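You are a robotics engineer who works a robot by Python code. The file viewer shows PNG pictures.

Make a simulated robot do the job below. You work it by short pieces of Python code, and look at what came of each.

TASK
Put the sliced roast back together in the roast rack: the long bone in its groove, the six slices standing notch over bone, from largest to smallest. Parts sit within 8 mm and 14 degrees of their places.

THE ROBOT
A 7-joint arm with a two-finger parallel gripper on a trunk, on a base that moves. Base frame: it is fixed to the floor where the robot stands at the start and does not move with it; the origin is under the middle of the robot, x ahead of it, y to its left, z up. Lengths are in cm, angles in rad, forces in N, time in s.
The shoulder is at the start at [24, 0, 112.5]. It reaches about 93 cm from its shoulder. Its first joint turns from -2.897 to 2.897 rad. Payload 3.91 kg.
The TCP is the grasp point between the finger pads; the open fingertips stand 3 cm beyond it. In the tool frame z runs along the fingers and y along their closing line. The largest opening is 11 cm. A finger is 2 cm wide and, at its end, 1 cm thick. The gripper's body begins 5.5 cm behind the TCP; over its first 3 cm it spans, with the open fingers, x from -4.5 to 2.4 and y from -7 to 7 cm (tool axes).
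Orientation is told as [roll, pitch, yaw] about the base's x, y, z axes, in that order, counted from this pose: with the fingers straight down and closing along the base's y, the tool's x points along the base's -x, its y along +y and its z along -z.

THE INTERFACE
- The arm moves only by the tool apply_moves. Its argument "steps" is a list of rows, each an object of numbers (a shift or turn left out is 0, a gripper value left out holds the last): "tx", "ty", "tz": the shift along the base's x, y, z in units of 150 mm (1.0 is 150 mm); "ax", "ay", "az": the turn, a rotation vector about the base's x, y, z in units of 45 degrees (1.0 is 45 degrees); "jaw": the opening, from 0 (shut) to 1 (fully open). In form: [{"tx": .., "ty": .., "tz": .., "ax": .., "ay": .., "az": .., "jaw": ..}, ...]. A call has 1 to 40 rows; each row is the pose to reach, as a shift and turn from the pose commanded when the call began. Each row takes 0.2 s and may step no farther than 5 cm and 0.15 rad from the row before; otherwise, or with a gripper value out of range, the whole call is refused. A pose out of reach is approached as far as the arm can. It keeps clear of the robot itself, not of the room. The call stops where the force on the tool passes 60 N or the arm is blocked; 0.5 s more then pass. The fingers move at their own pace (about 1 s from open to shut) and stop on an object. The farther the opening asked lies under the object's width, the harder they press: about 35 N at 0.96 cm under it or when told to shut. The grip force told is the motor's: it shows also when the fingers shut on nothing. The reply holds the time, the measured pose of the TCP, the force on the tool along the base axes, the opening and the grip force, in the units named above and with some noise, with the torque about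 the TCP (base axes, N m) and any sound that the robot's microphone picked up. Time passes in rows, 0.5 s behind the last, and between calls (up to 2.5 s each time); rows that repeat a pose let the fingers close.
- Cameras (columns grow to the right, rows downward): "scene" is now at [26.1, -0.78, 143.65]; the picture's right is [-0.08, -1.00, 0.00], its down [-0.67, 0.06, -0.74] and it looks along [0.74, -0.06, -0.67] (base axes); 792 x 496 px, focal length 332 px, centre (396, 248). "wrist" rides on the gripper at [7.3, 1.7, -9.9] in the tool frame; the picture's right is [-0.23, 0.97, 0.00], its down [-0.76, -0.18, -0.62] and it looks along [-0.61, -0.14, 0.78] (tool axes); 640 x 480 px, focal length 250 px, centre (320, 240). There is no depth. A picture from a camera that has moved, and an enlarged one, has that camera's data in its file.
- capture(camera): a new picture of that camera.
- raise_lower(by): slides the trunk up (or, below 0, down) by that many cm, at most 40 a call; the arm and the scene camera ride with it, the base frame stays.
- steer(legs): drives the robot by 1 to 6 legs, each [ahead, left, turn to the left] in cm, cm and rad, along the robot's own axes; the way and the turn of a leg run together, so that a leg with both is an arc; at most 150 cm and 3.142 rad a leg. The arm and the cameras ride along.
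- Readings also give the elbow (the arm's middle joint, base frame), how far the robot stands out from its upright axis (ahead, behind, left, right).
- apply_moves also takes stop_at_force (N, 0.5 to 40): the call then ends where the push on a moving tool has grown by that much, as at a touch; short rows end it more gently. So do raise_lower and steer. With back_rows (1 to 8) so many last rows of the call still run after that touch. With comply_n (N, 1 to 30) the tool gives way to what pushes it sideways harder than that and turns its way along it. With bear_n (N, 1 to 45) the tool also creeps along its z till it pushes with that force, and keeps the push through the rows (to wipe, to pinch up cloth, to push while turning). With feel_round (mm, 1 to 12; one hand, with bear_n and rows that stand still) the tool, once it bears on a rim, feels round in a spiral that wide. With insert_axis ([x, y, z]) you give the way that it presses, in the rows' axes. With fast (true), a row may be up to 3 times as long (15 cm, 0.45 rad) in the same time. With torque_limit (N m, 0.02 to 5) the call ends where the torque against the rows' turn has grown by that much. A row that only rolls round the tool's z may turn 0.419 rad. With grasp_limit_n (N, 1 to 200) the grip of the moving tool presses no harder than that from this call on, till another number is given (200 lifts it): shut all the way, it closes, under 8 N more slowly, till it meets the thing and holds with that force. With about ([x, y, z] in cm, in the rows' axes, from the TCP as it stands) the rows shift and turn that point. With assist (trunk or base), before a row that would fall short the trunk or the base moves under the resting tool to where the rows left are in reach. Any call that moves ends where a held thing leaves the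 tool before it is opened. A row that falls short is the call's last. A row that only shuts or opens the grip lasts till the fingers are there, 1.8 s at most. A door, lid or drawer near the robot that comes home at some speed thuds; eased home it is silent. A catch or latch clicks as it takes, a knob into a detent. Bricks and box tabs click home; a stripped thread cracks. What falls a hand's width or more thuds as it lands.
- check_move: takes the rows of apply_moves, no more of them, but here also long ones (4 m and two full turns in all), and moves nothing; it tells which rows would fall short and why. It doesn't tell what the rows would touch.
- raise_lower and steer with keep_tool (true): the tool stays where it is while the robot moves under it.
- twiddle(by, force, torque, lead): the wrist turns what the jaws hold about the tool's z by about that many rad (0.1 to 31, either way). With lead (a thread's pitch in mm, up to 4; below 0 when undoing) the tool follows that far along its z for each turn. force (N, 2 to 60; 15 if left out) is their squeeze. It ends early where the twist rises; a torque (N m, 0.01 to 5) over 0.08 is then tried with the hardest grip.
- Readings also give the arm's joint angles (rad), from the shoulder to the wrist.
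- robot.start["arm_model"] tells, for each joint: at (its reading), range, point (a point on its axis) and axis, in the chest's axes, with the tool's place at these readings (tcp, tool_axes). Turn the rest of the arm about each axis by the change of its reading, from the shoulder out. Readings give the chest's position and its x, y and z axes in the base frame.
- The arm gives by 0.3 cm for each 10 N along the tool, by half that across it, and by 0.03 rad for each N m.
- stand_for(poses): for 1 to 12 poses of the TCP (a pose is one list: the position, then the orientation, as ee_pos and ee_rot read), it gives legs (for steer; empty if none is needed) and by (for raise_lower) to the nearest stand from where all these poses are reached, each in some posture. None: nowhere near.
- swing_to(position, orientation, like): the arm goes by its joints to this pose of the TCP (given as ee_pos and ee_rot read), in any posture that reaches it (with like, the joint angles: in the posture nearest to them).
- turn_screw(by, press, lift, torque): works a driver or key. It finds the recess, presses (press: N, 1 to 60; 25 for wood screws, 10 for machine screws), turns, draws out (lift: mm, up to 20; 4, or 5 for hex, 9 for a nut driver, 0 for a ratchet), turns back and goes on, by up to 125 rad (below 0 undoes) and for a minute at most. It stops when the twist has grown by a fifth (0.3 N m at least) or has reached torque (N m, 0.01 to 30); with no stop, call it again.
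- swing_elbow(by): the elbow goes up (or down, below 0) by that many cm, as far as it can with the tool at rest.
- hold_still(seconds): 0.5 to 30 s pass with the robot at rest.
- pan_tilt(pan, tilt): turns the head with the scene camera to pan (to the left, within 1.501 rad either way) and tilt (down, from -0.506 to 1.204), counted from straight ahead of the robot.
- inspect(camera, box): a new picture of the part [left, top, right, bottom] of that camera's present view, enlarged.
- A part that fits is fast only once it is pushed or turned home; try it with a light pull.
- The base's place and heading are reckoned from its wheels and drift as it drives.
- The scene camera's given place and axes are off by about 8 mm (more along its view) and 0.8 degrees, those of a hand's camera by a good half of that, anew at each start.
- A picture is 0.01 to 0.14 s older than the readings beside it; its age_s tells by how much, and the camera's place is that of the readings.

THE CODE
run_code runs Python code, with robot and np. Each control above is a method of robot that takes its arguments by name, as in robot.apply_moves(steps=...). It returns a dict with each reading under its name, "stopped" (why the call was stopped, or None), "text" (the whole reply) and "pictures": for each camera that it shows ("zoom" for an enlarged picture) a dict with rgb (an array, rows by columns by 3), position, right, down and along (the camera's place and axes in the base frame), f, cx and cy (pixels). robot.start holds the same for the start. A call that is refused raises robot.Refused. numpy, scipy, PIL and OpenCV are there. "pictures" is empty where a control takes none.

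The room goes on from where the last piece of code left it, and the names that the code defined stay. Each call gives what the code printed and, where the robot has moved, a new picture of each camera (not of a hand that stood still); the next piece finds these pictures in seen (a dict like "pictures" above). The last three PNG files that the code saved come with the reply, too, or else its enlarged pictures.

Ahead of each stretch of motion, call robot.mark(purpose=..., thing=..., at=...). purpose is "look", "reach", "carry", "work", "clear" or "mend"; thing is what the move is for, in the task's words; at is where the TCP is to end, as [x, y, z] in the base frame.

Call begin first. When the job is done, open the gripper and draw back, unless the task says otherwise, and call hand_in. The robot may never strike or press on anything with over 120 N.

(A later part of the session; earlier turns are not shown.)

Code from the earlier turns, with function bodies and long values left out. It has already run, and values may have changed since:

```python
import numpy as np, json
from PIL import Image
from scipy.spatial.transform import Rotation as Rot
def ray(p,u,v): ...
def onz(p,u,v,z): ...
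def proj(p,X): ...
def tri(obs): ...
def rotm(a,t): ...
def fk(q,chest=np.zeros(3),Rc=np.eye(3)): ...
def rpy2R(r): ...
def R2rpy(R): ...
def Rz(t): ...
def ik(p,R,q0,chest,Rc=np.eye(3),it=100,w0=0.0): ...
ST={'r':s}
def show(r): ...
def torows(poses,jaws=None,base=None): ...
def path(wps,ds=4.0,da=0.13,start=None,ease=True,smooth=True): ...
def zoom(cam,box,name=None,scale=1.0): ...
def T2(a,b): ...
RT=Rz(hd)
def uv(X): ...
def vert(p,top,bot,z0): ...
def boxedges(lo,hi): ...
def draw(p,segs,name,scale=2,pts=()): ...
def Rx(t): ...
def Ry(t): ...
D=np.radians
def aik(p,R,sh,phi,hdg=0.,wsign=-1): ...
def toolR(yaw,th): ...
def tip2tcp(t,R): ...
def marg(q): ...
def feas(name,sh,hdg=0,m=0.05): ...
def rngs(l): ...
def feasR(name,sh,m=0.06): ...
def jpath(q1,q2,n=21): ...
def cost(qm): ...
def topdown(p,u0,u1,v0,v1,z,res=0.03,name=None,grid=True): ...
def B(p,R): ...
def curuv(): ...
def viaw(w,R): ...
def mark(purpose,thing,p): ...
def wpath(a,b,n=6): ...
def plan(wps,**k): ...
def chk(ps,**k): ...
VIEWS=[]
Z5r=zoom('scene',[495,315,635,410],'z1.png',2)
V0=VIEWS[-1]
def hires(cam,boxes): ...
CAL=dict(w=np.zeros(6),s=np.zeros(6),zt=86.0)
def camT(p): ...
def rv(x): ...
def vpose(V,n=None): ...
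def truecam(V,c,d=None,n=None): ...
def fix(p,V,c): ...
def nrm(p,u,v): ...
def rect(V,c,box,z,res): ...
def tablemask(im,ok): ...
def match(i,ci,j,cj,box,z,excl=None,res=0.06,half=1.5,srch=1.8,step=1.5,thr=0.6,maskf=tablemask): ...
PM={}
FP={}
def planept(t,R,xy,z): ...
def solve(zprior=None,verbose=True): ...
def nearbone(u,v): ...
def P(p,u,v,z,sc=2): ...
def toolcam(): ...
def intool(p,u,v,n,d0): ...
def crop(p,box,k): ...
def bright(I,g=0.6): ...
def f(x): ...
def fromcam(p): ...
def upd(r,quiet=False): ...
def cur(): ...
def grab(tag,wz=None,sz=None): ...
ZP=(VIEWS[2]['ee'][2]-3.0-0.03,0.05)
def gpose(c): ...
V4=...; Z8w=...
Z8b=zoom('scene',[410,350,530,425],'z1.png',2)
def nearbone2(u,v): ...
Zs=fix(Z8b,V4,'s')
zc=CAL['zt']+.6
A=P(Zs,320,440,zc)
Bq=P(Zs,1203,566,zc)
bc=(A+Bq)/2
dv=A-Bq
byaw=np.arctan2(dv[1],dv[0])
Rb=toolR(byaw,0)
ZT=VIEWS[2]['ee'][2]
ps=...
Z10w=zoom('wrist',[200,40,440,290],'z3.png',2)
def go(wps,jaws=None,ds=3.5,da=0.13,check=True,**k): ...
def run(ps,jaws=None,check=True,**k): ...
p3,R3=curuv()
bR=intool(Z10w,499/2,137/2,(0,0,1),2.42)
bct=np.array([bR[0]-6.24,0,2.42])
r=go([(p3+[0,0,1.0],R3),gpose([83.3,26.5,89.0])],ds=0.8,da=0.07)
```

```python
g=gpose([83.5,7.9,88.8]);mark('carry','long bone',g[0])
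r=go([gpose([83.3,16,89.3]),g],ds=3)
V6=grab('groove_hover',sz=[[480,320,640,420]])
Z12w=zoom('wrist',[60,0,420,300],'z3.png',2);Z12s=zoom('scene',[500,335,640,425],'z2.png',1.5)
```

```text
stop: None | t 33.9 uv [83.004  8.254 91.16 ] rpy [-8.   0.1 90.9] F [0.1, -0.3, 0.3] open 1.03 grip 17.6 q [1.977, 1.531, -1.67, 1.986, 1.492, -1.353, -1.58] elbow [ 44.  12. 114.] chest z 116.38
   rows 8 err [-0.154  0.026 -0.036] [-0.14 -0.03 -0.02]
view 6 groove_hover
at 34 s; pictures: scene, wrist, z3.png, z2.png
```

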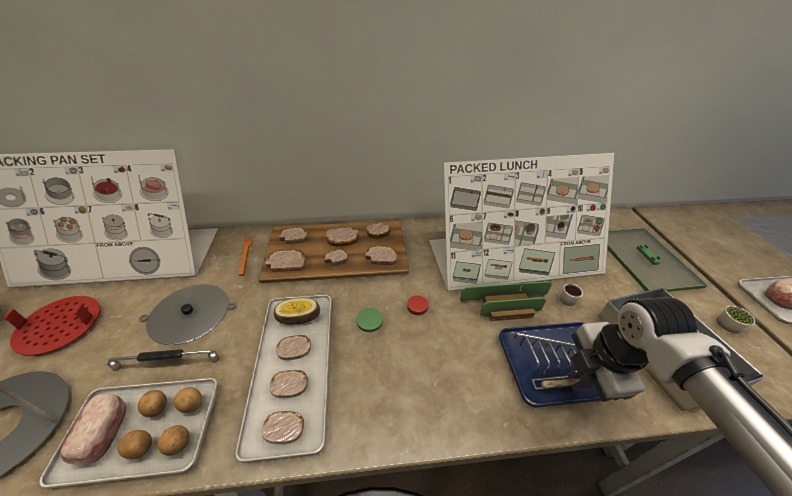

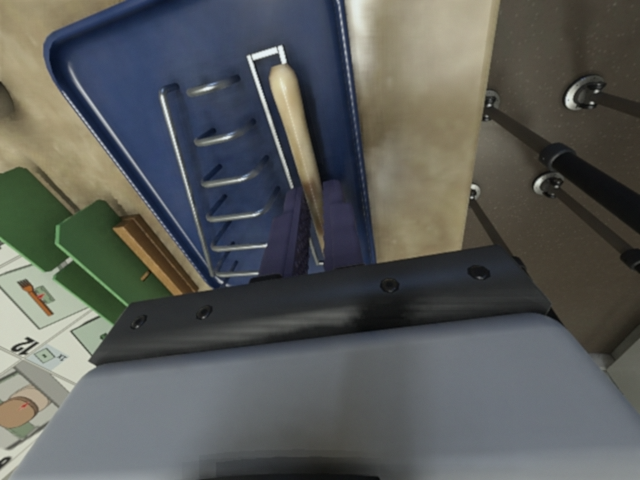

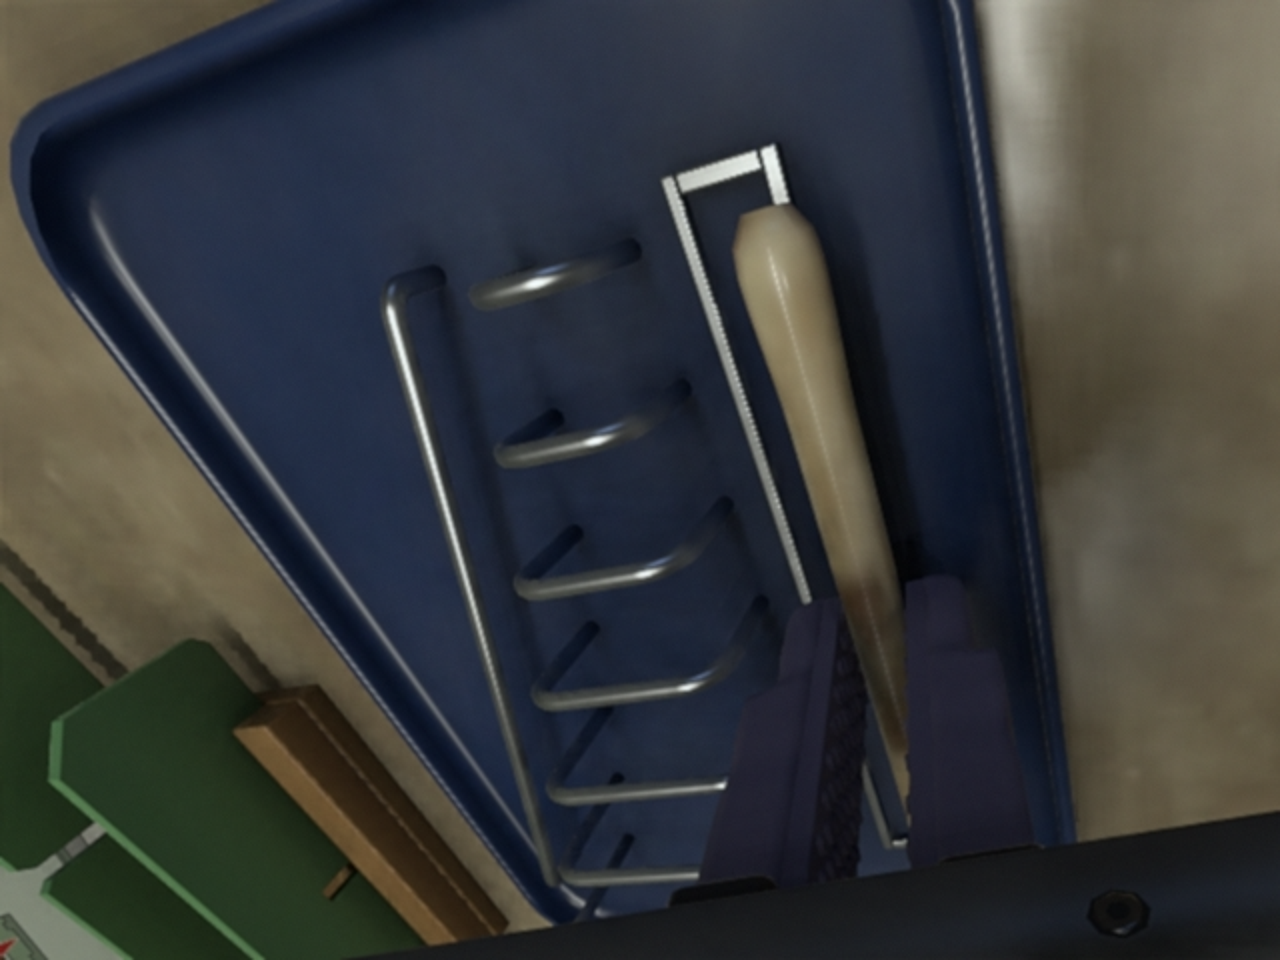

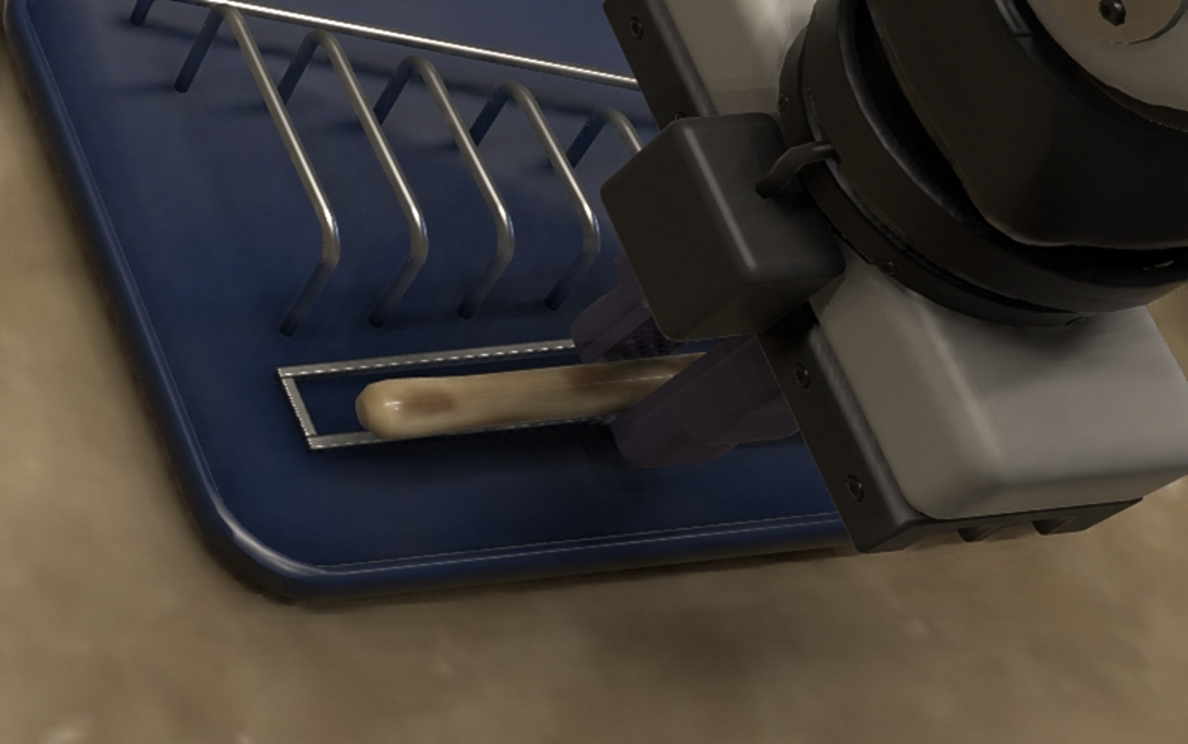

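```python
def addFP(nm,*obs):
    FP[nm]=[(i,c,nrm(p,u/sc,v/sc),(.0025 if c=='w' else .0008)) for i,c,p,u,v,sc in obs]
for nm,a,b in [('frBR',(1193,607),(663,179)),('frFR',(1248,700),(775,145)),('frBL',(441,682),(888,847)),('f6',(1115,567),(631,249)),('f5',(1006,577),(680,389)),('f4',(897,588),(723,505)),('f3',(787,599),(759,603)),('b0',(318,325),(627,839)),('railR',(1031,390),(435,277))]:
    addFP(nm,(0,'s',Z5r,*a,2),(6,'w',Z12w,*b,2))
for k in [(6,'w',0,'s'),(6,'s',0,'s'),(5,'w',4,'w'),(5,'w',0,'s')]:
    PM[k+('t',)]=match(*k,(70,100,-8,45),CAL['zt'],excl=lambda u,v:nearbone(u,v) or nearbone2(u,v),srch=0.6,half=1.2,step=1.2)
pts=solve(ZP)
for k,v in pts.items(): print(k,v)
Zr=fix(Z5r,V0,'s');Zw=fix(Z12w,V6,'w')
```

```text
w [ 0.17   0.4   -0.653 -0.002  0.001 -0.004] +- [0.028 0.027 0.036 0.002 0.002 0.001]
s [-0.01   0.093 -0.158  0.004  0.01  -0.015] +- [0.157 0.17  0.127 0.002 0.002 0.002]
zt,zb [85.964 87.464] [0.037 0.501]
{'prior': (14, 0.83), 'noise': (66, 0.52), (0, 'w', 1, 'w', 't'): (266, 0.23), (0, 'w', 0, 's', 't'): (202, 0.22), (1, 'w', 0, 's', 't'): (164, 0.25), (0, 's', 1, 's', 't'): (422, 0.13), (2, 'w', 1, 'w', 't'): (92, 0.51), (2, 'w', 0, 'w', 't'): (84, 0.48), (2, 'w', 0, 's', 't'): (82, 0.3), (2, 's', 0, 's', 't'): (372, 0.12), (4, 'w', 1, 'w', 't'): (76, 0.31), (4, 'w', 0, 'w', 't'): (84, 0.37), (4, 'w', 0, 's', 't'): (134, 0.2), (4, 's', 0, 's', 't'): (436, 0.16), (6, 'w', 0, 's', 't'): (22, 0.7), (6, 's', 0, 's', 't'): (440, 0.15), (5, 'w', 4, 'w', 't'): (120, 0.42), (5, 'w', 0, 's', 't'): (126, 0.35), 'boneL': (8, 0.33), 'boneR': (8, 0.91), 'frBR': (4, 0.01), 'frFR': (4, 0.45), 'frBL': (4, 0.51), 'f6': (4, 0.04), 'f5': (4, 0.32), 'f4': (4, 0.35), 'f3': (4, 0.42), 'b0': (4, 0.15), 'railR': (4, 0.15), 'tool': (18, 0.97)}
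boneL [86.908 44.229 86.565]
boneR [82.905 32.413 86.615]
frBR [85.413  0.619 86.878]
frFR [83.591  0.589 86.853]
frBL [85.151 15.309 86.761]
f6 [86.485  1.383 86.489]
f5 [86.472  3.582 86.499]
f4 [86.426  5.78  86.506]
f3 [86.388  7.976 86.503]
b0 [92.751 14.711 86.489]
railR [90.172  1.076 86.536]
at 34 s; pictures: none, as the robot has not moved
```

```python
def resync():
    ST['cmd']=cur()
def err(): return RT.T@(cur()[0]-ST['cmd'][0])
e=err();bct=np.array([0.333,0.03,2.42])
Rg=Rz(D(0.95))@Ry(D(-2))@toolR(D(90),0)
g=gpose(np.array([84.38,7.95,87.85])-e);mark('carry','long bone',g[0]-[0,0,.4])
r=go([gpose(np.array([84.3,7.95,88.3])-e),g],ds=0.5,da=0.04,stop_at_force=4)
p,R=curuv();print('bone at',p+R@bct)
V7=grab('groove_low',sz=[[480,320,640,420]])
Z13w=zoom('wrist',[160,20,420,280],'z3.png',2);Z13s=zoom('scene',[510,345,630,420],'z2.png',1.5)
```

```text
stop: None | t 35.3 uv [84.282  8.205 90.345] rpy [-2.2  0.2 90.8] F [-0.2, 1.0, -0.6] open 1.03 grip 17.7 q [1.876, 1.548, -1.696, 1.916, 1.504, -1.421, -1.548] elbow [ 47.  11. 115.] chest z 116.38
   rows 5 err [-0.193 -0.051  0.039] [-0.24 -0.25 -0.11]
bone at [84.351  7.863 87.927]
view 7 groove_low
at 35 s; pictures: scene, wrist, z3.png, z2.png
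```

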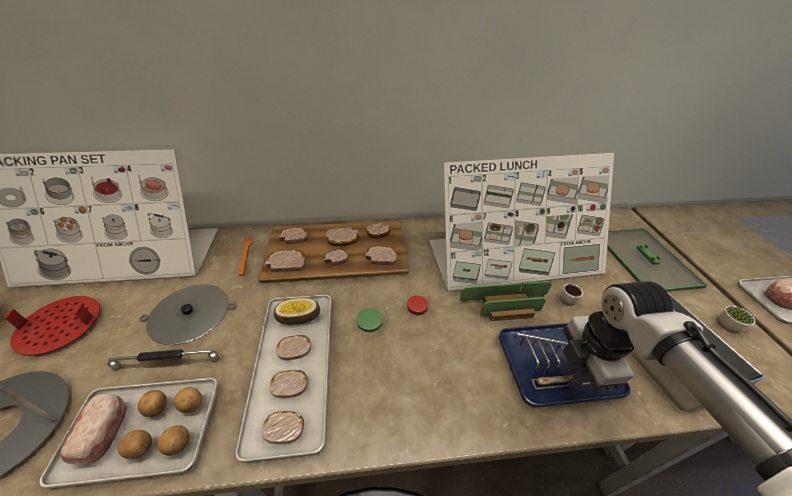

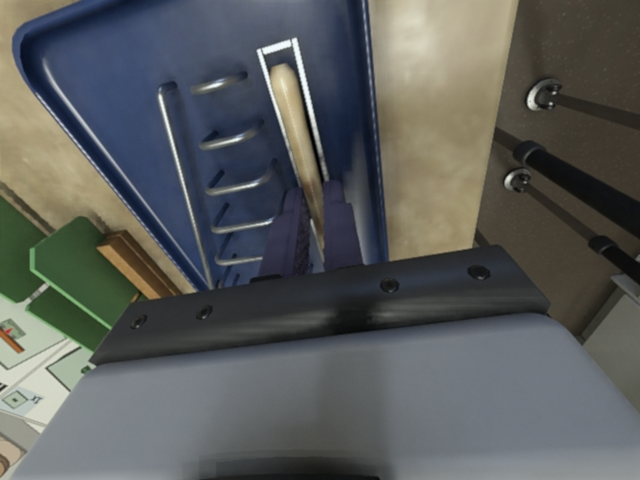

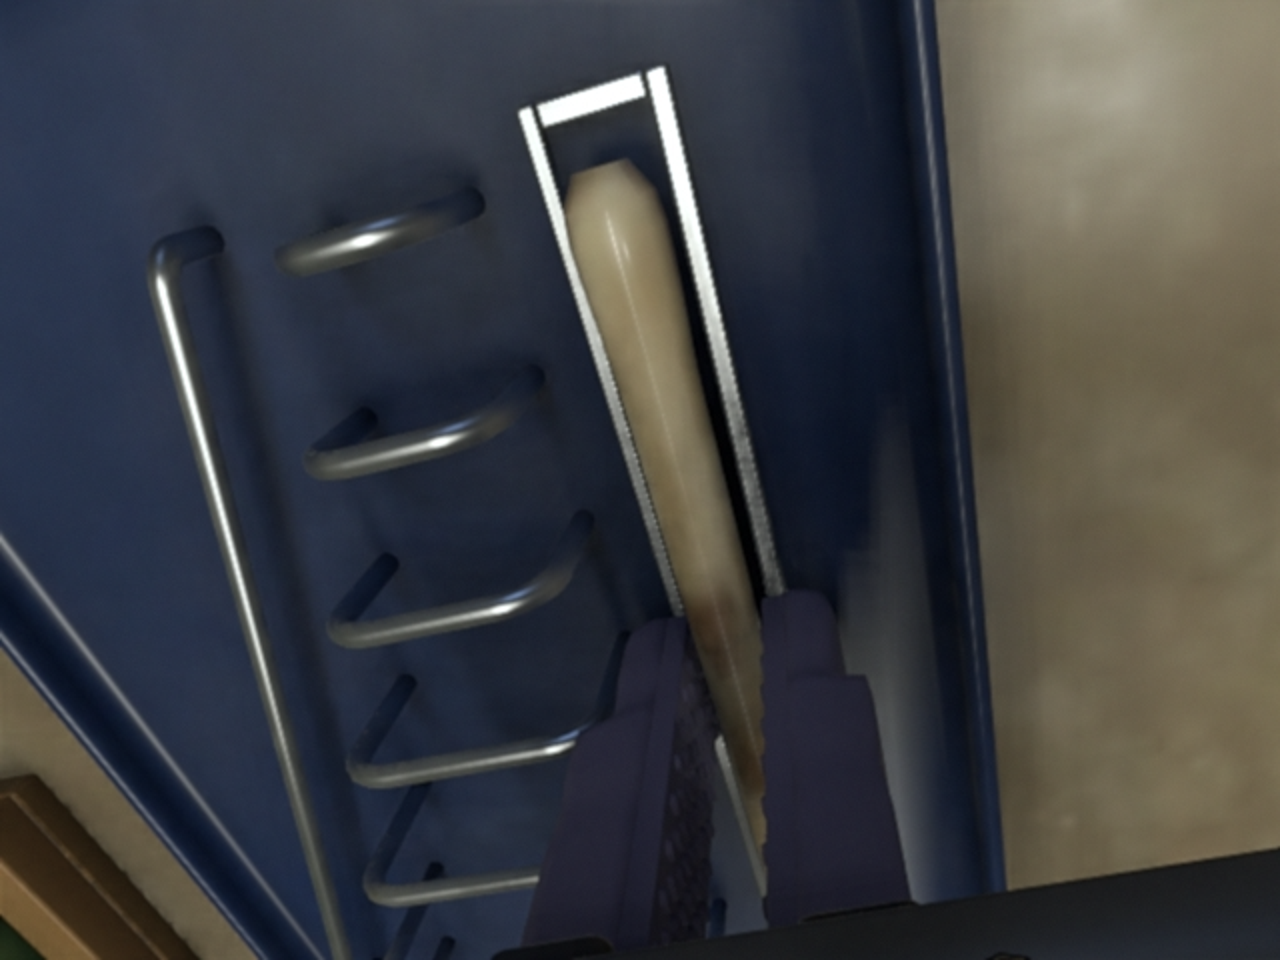

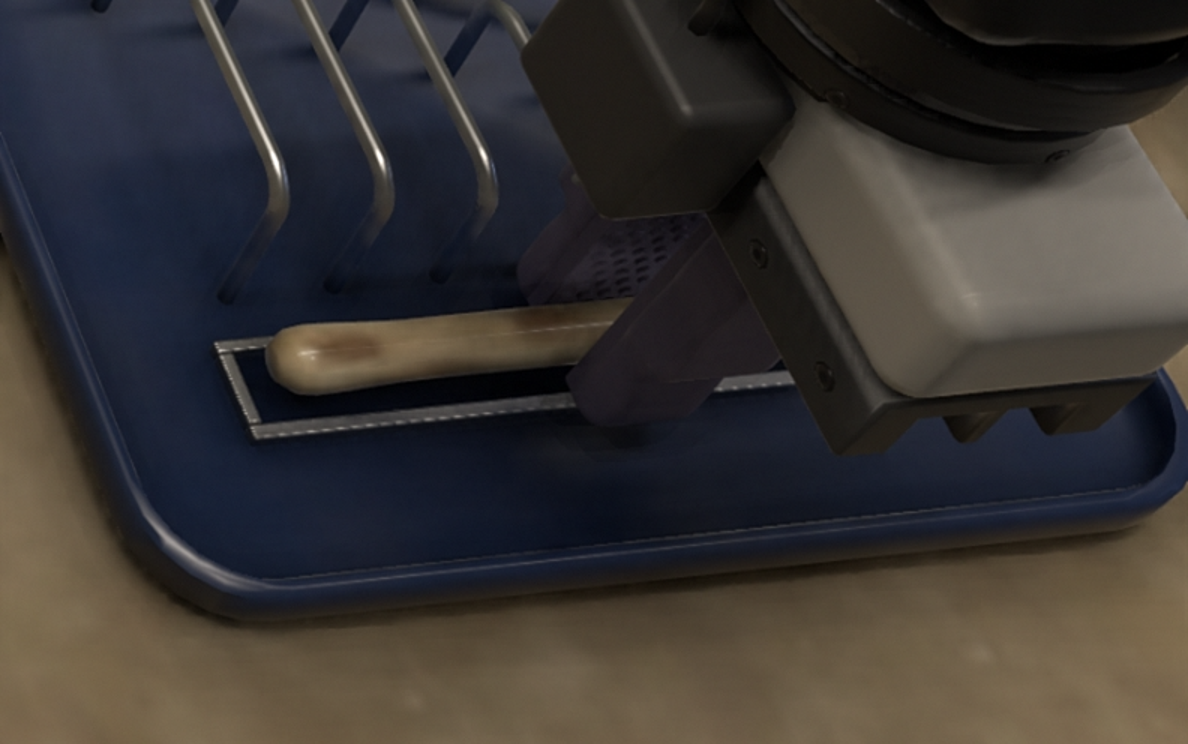

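```python
for nm,b in [('frBR',(519,110)),('frFR',(665,66)),('f6',(471,203)),('f5',(531,377)),('f4',(582,521))]:
    FP[nm].append((7,'w',nrm(Z13w,b[0]/2,b[1]/2),.002))
FP['railR'].append((7,'w',nrm(Z13w,210/2,240/2),.002))
pts=solve(ZP,verbose=False);print(CAL)
for k,v in pts.items(): print(k,v)
Zw=fix(Z13w,V7,'w');Zs=fix(Z13s,V7,'s')
print('bone right end',P(Zw,617,211,87.93),'inner frame right',P(Zw,544,126,86.85),P(Zw,650,95,86.85))
print('bone left end',P(Zs,301,358,87.93,1.5),'inner frame left',P(Zs,234,352,86.85,1.5),P(Zs,261,424,86.85,1.5))
```

```text
{'w': array([ 0.166,  0.404, -0.654, -0.002,  0.002, -0.004]), 's': array([-0.034,  0.07 , -0.184,  0.004,  0.01 , -0.016]), 'zt': np.float64(85.95779171019035), 'zb': np.float64(87.45779171019035)}
boneL [86.907 44.236 86.556]
boneR [82.908 32.41  86.611]
frBR [85.455  0.572 86.852]
frFR [83.61   0.546 86.846]
frBL [85.176 15.288 86.749]
f6 [86.527  1.349 86.477]
f5 [86.51   3.546 86.483]
f4 [86.461  5.752 86.498]
f3 [86.418  7.947 86.491]
b0 [92.786 14.692 86.475]
railR [90.225  1.022 86.5  ]
bone right end [84.395  1.741 87.93 ] inner frame right [85.214  0.783 86.85 ] [83.848  0.765 86.85 ]
bone left end [84.278 14.348 87.93 ] inner frame left [84.989 15.043 86.85 ] [83.571 15.093 86.85 ]
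at 35 s; pictures: none, as the robot has not moved
```

```python
def cmduv(): return RT.T@ST['cmd'][0],RT.T@ST['cmd'][1]
p,R=cmduv();R2=Rz(D(0.45))@R;p2=p+[0.06,-0.08,0]
mark('carry','long bone',p2-[0,0,.5])
ps=[B(p2-[0,0,z],R2) for z in np.arange(0.12,1.0,0.12)]
r=run(ps,stop_at_force=2.5)
p,R=curuv();print('bone at',p+R@bct)
if r['stopped']:
    mark('clear','long bone',p+[0,0,0.1])
    r=run([ST['cmd']]*1,jaws=1.5/11)
    Z14w=zoom('wrist',[160,20,420,280],'z3.png',1.5);Z14s=zoom('scene',[510,345,630,420],'z2.png',1.5)
```

```text
stop: stopped in row 7: the force on the tool changed by as much as was asked; the commanded pose now lies on the row's line, as far along as the tool got | t 37.2 uv [84.287  8.172 89.804] rpy [-2.2  0.2 91.4] F [0.3, 0.4, 0.0] open 1.03 grip 17.6 q [1.873, 1.539, -1.703, 1.909, 1.496, -1.415, -1.559] elbow [ 48.  10. 115.] chest z 116.38
bone at [84.361  7.834 87.386]
stop: None | t 38.5 uv [84.4    8.149 89.961] rpy [-2.3  0.1 91.3] F [0.5, 0.3, 1.3] open 1.49 grip 0.1 q [1.869, 1.539, -1.702, 1.906, 1.494, -1.417, -1.559] elbow [ 48.  10. 115.] chest z 116.38
   rows 1 err [ 0.112 -0.024  0.156] [ 0.04 -0.03 -0.16]
at 39 s; pictures: scene, wrist, z3.png, z2.png
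```

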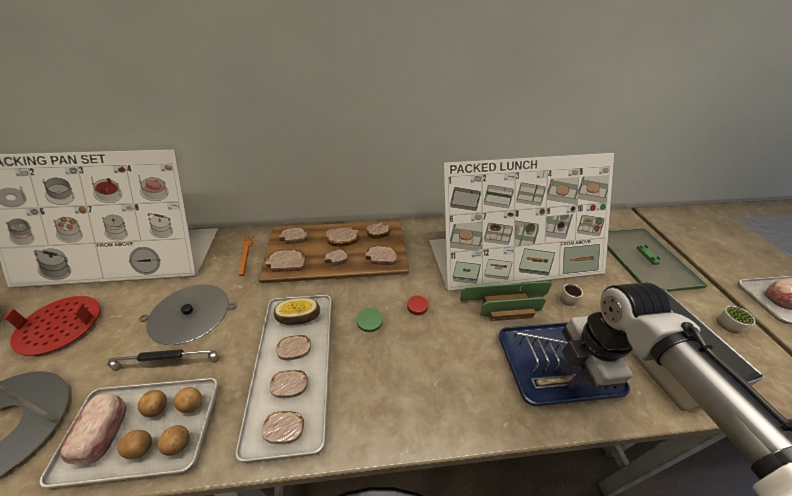

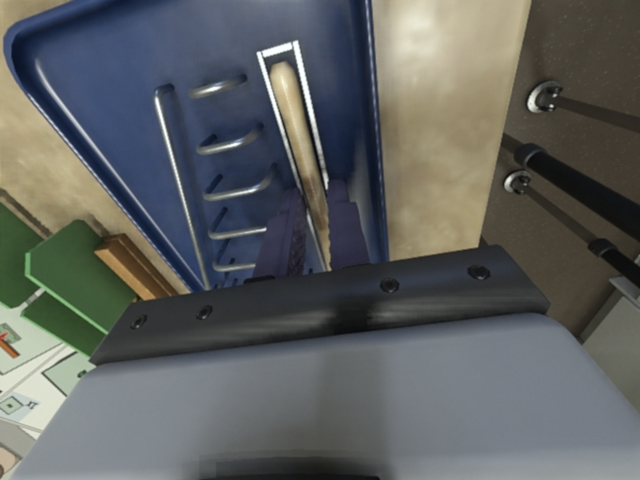

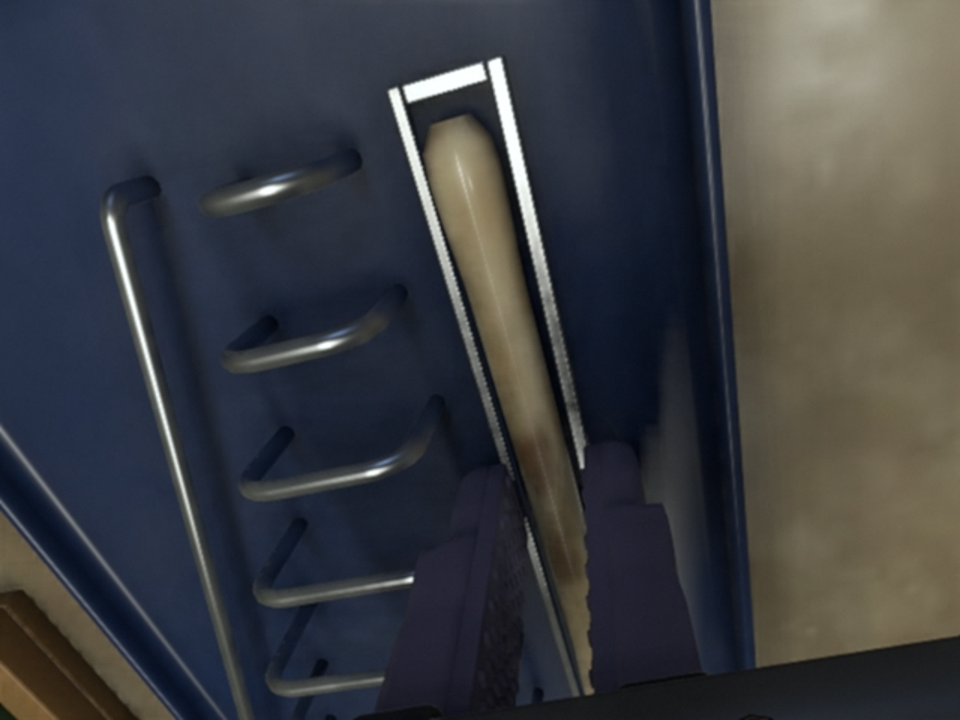

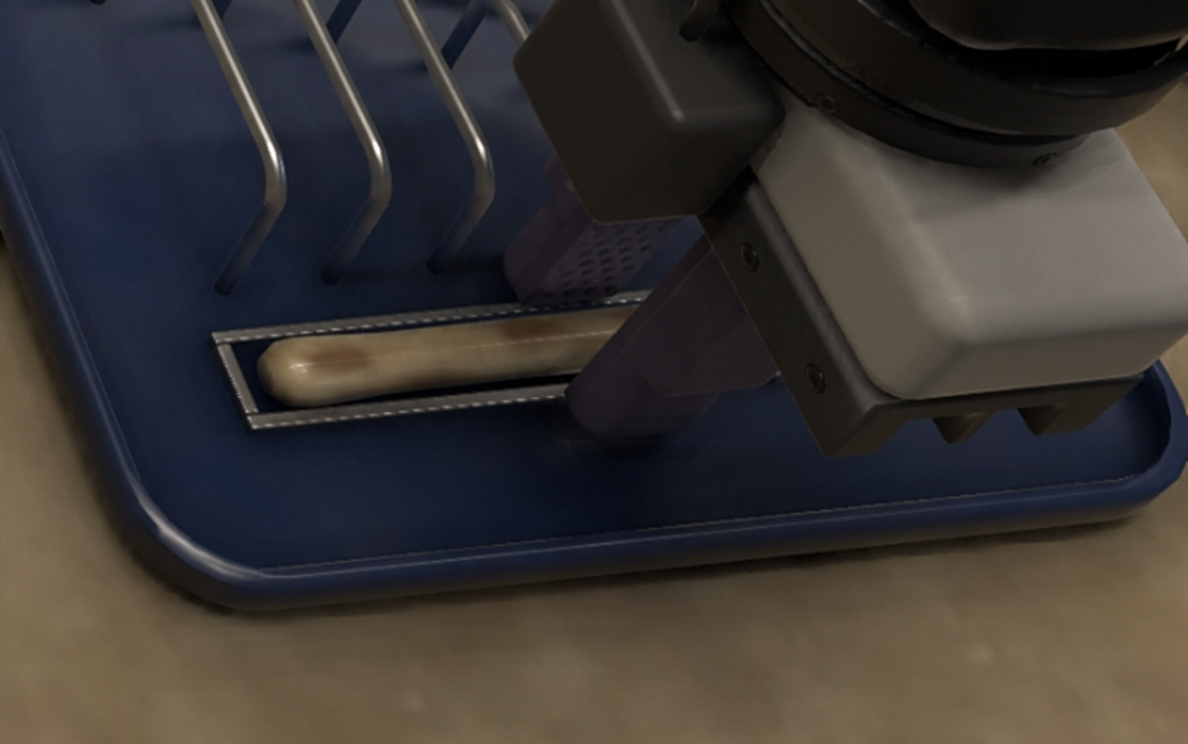

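```python
V8=grab('bone_released',sz=[[255,205,415,305],[258,240,340,291],[330,235,412,286],[270,212,352,263],[322,210,404,261],[480,320,640,420]])
V8['wz'].append(Z14w)
Zb8=fix(V8['sz'][0],V8,'s')
Image.fromarray(V8['sz'][0]['rgb']).resize((1584,992),Image.BICUBIC).save('z1.png')
for i in (0,4):
    print(i,proj(VIEWS[i]['wrist'],RT@np.array([115,35.5,87.4])))
Image.fromarray(VIEWS[0]['wz'][0]['rgb']).crop((100,340,420,480)).resize((1280,560),Image.BICUBIC).save('z2.png')
topdown(Zb8,112,138,33,76,88.9,name='z3.png');
```

```text
view 8 bone_released
0 [[123.117 227.155]]
4 [[142.315 300.657]]
at 39 s; pictures: z1.png, z2.png, z3.png
```

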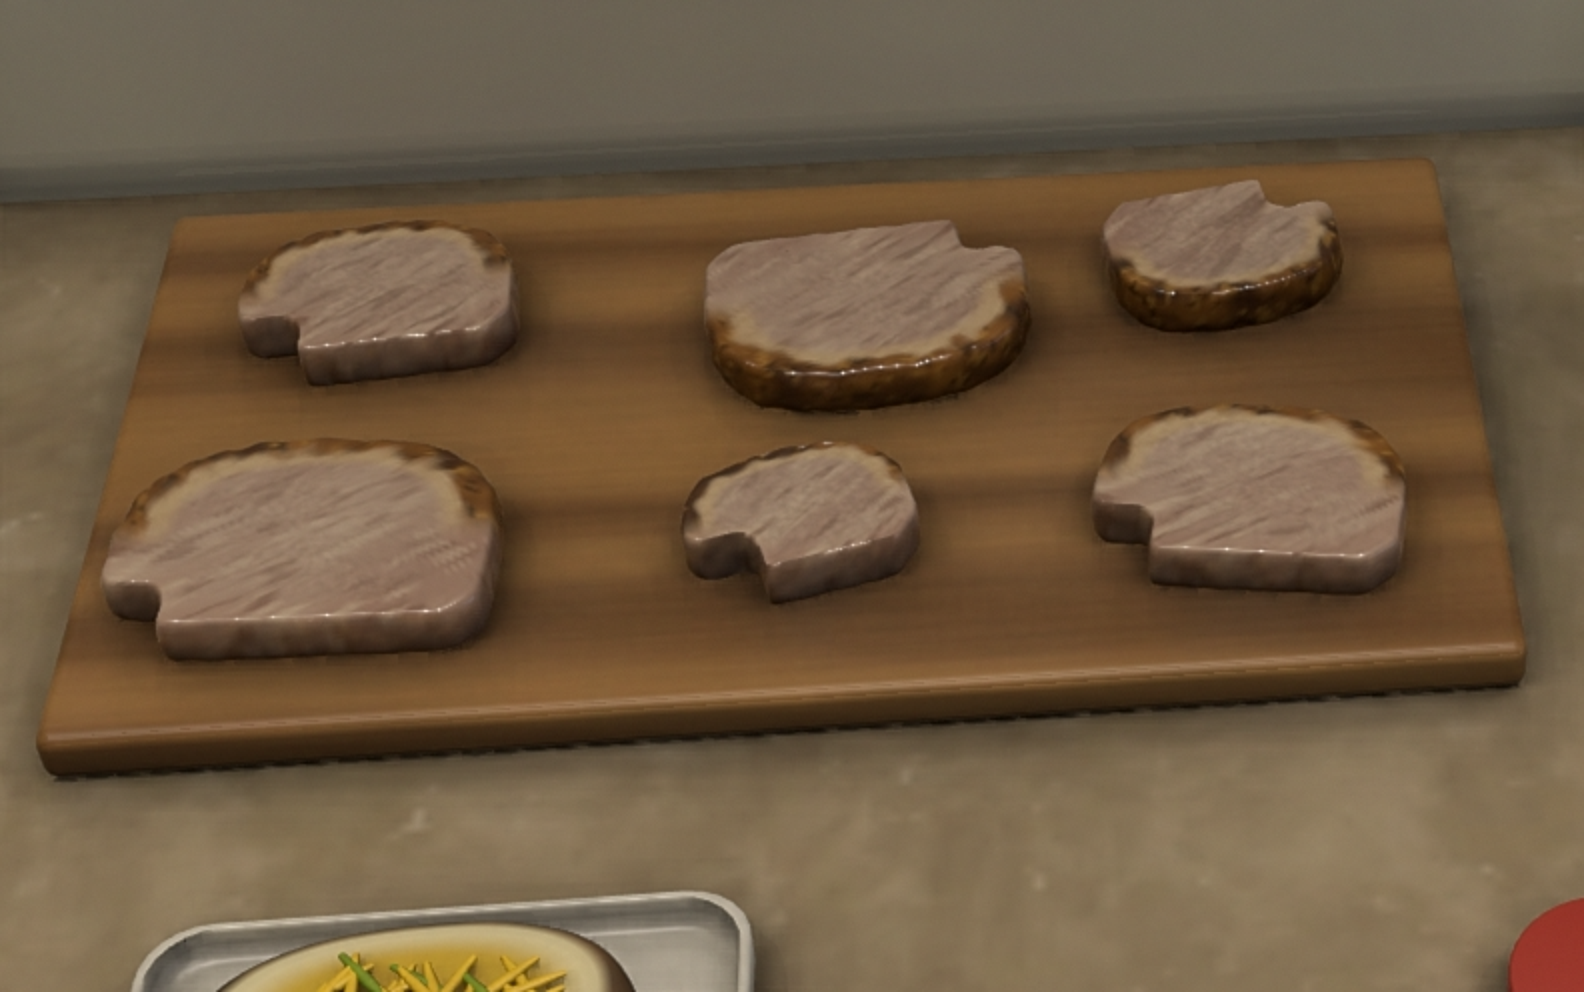

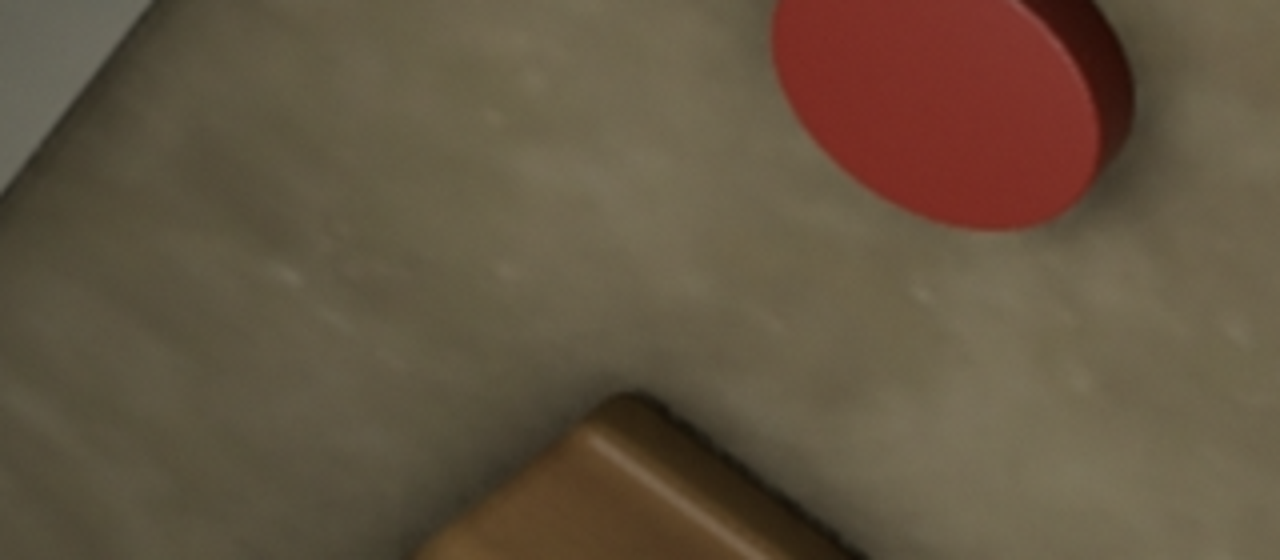

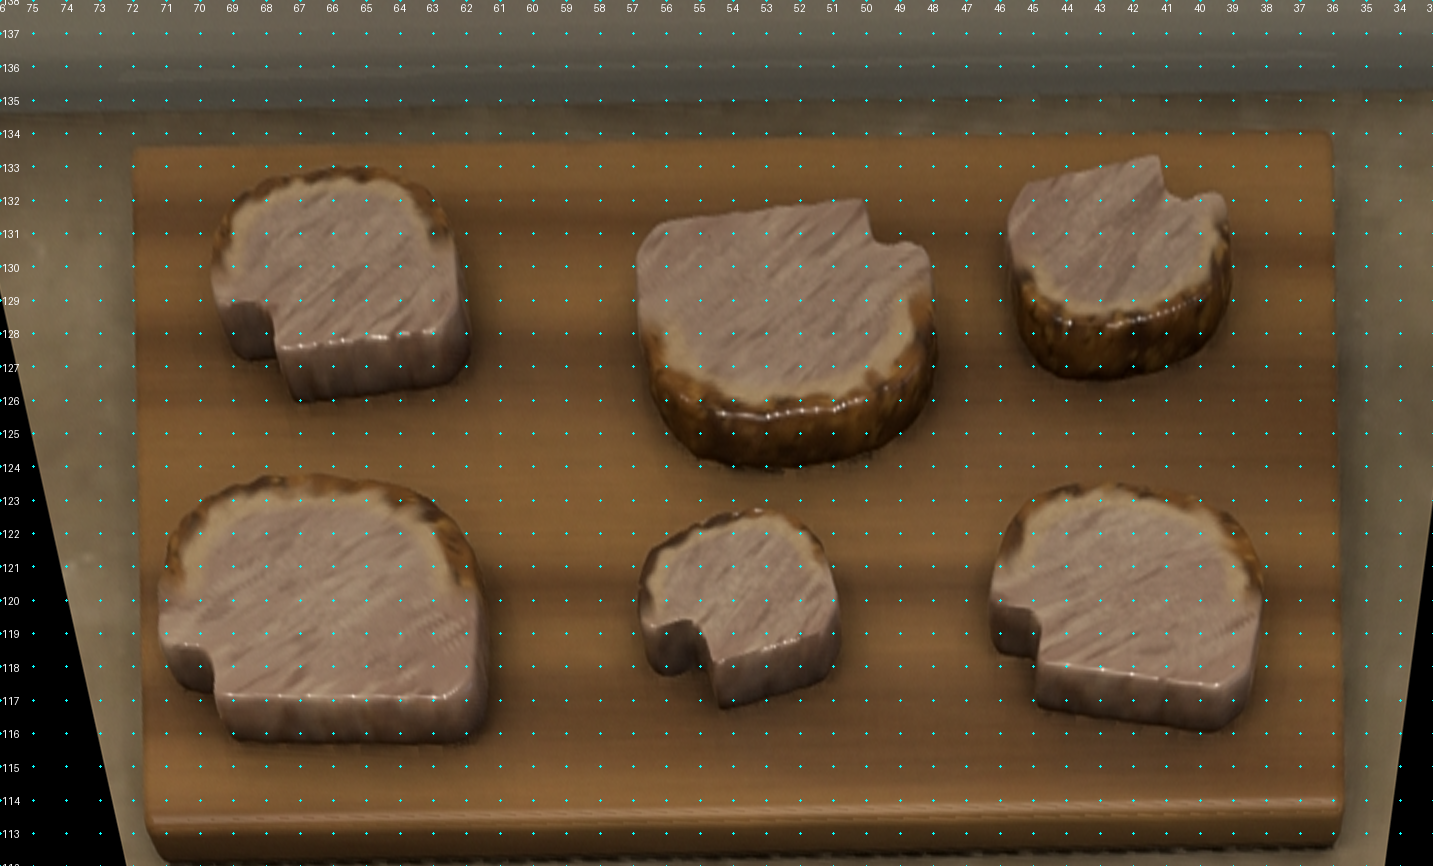

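```python
p,R=cmduv()
Rf=toolR(D(-0.5),0);hov=np.array([120.0,66.45,99.])
wps=[(p+[-0.15,0,1.2],R),(p+[-0.6,0.3,5.5],R),([88,20,101],toolR(D(72),0)),([103,46,103],toolR(D(30),0)),(hov,Rf)]
ps=path([B(*w) for w in wps],ds=4.6,da=0.14,start=ST['cmd'])
ps=[B(p+[-0.1,0,0.6],R)]+ps
jw=[1.5/11 if (RT.T@q[0])[2]<95.5 and i<8 else 1.0 for i,q in enumerate(ps)]
print(np.array([RT.T@q[0] for q in ps]),jw)
k=jw.index(1.0)
mark('clear','long bone',RT.T@ps[k][0])
print(robot.check_move(steps=torows(ps,jw,base=ST['cmd']))['text'])
```

```text
[[ 84.187   8.172  90.404]
 [ 83.99    8.204  92.277]
 [ 83.782   9.028  96.404]
 [ 84.993  12.589  98.824]
 [ 86.553  16.589 100.253]
 [ 88.305  20.675 101.099]
 [ 90.248  24.73  101.636]
 [ 92.329  28.729 102.08 ]
 [ 94.528  32.672 102.435]
 [ 96.833  36.561 102.706]
 [ 99.237  40.395 102.892]
 [101.738  44.17  102.988]
 [104.336  47.88  102.961]
 [107.034  51.505 102.672]
 [109.82   55.035 102.139]
 [112.684  58.466 101.404]
 [115.62   61.795 100.508]
 [118.625  65.027  99.489]
 [120.     66.45   99.   ]] [0.13636363636363635, 0.13636363636363635, 1.0, 1.0, 1.0, 1.0, 1.0, 1.0, 1.0, 1.0, 1.0, 1.0, 1.0, 1.0, 1.0, 1.0, 1.0, 1.0, 1.0]
every row is in reach
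at 39 s; pictures: scene, wrist
```

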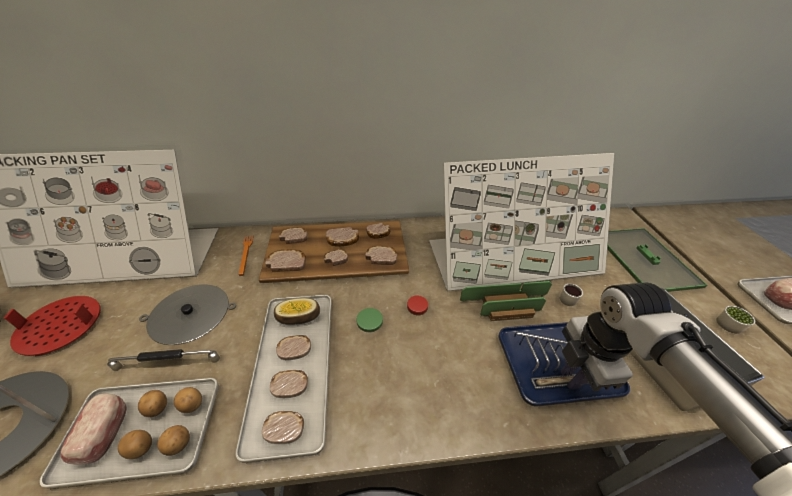

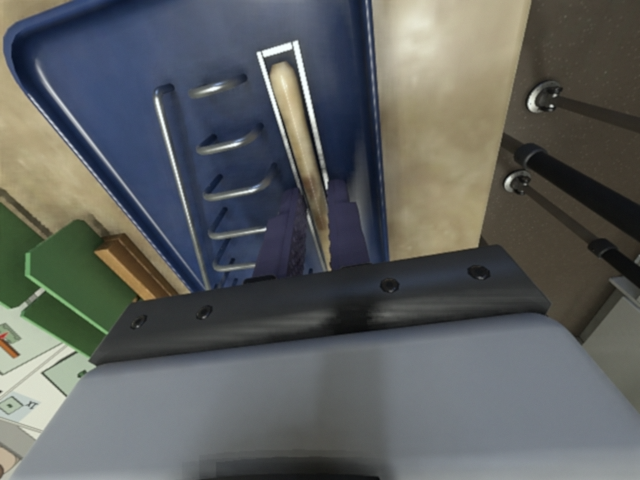

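```python
mark('clear','long bone',RT.T@ps[3][0])
r=run(ps[:4],jaws=[1.5/11]*3+[0.3])
V9=grab('above_rack',sz=[[480,320,640,420]])
Z15w=zoom('wrist',[100,0,420,260],'z1.png',2);V9['wz'].append(Z15w)
mark('reach','largest slice',hov)
ps2=path([B(*w) for w in wps[2:]],ds=4.6,da=0.14,start=ST['cmd'])
r=run(ps2,jaws=lambda t:min(1,0.3+t*1.2))
V10=grab('FL_hover',sz=[[495,315,635,410],[255,205,415,305]])
Z16w=zoom('wrist',[140,20,500,290],'z2.png',2);V10['wz'].append(Z16w)
Image.fromarray(V10['sz'][0]['rgb']).resize((1584,992),Image.BICUBIC).save('z3.png')
```

```text
stop: None | t 40.1 uv [85.166 12.918 98.724] rpy [-0.9  0.4 82.2] F [-0.6, 0.6, 0.7] open 3.34 grip 0.1 q [1.843, 1.634, -1.552, 2.025, 1.627, -1.545, -1.262] elbow [ 49.  10. 119.] chest z 117.02
   rows 4 err [ 0.173  0.329 -0.1  ] [-0.32  0.31 -0.11]
view 9 above_rack
stop: None | t 44.4 uv [119.622  66.258  99.132] rpy [ 0.3 -0.  -0.3] F [0.9, 0.3, 0.6] open 10.77 grip 0.0 q [0.14, 1.688, -1.719, 0.918, 1.758, -1.522, 0.764] elbow [ 91.  44. 121.] chest z 117.02
   rows 16 err [-0.378 -0.192  0.132] [ 0.33 -0.02  0.21]
view 10 FL_hover
at 44 s; pictures: scene, wrist, z1.png, z2.png, z3.png
```

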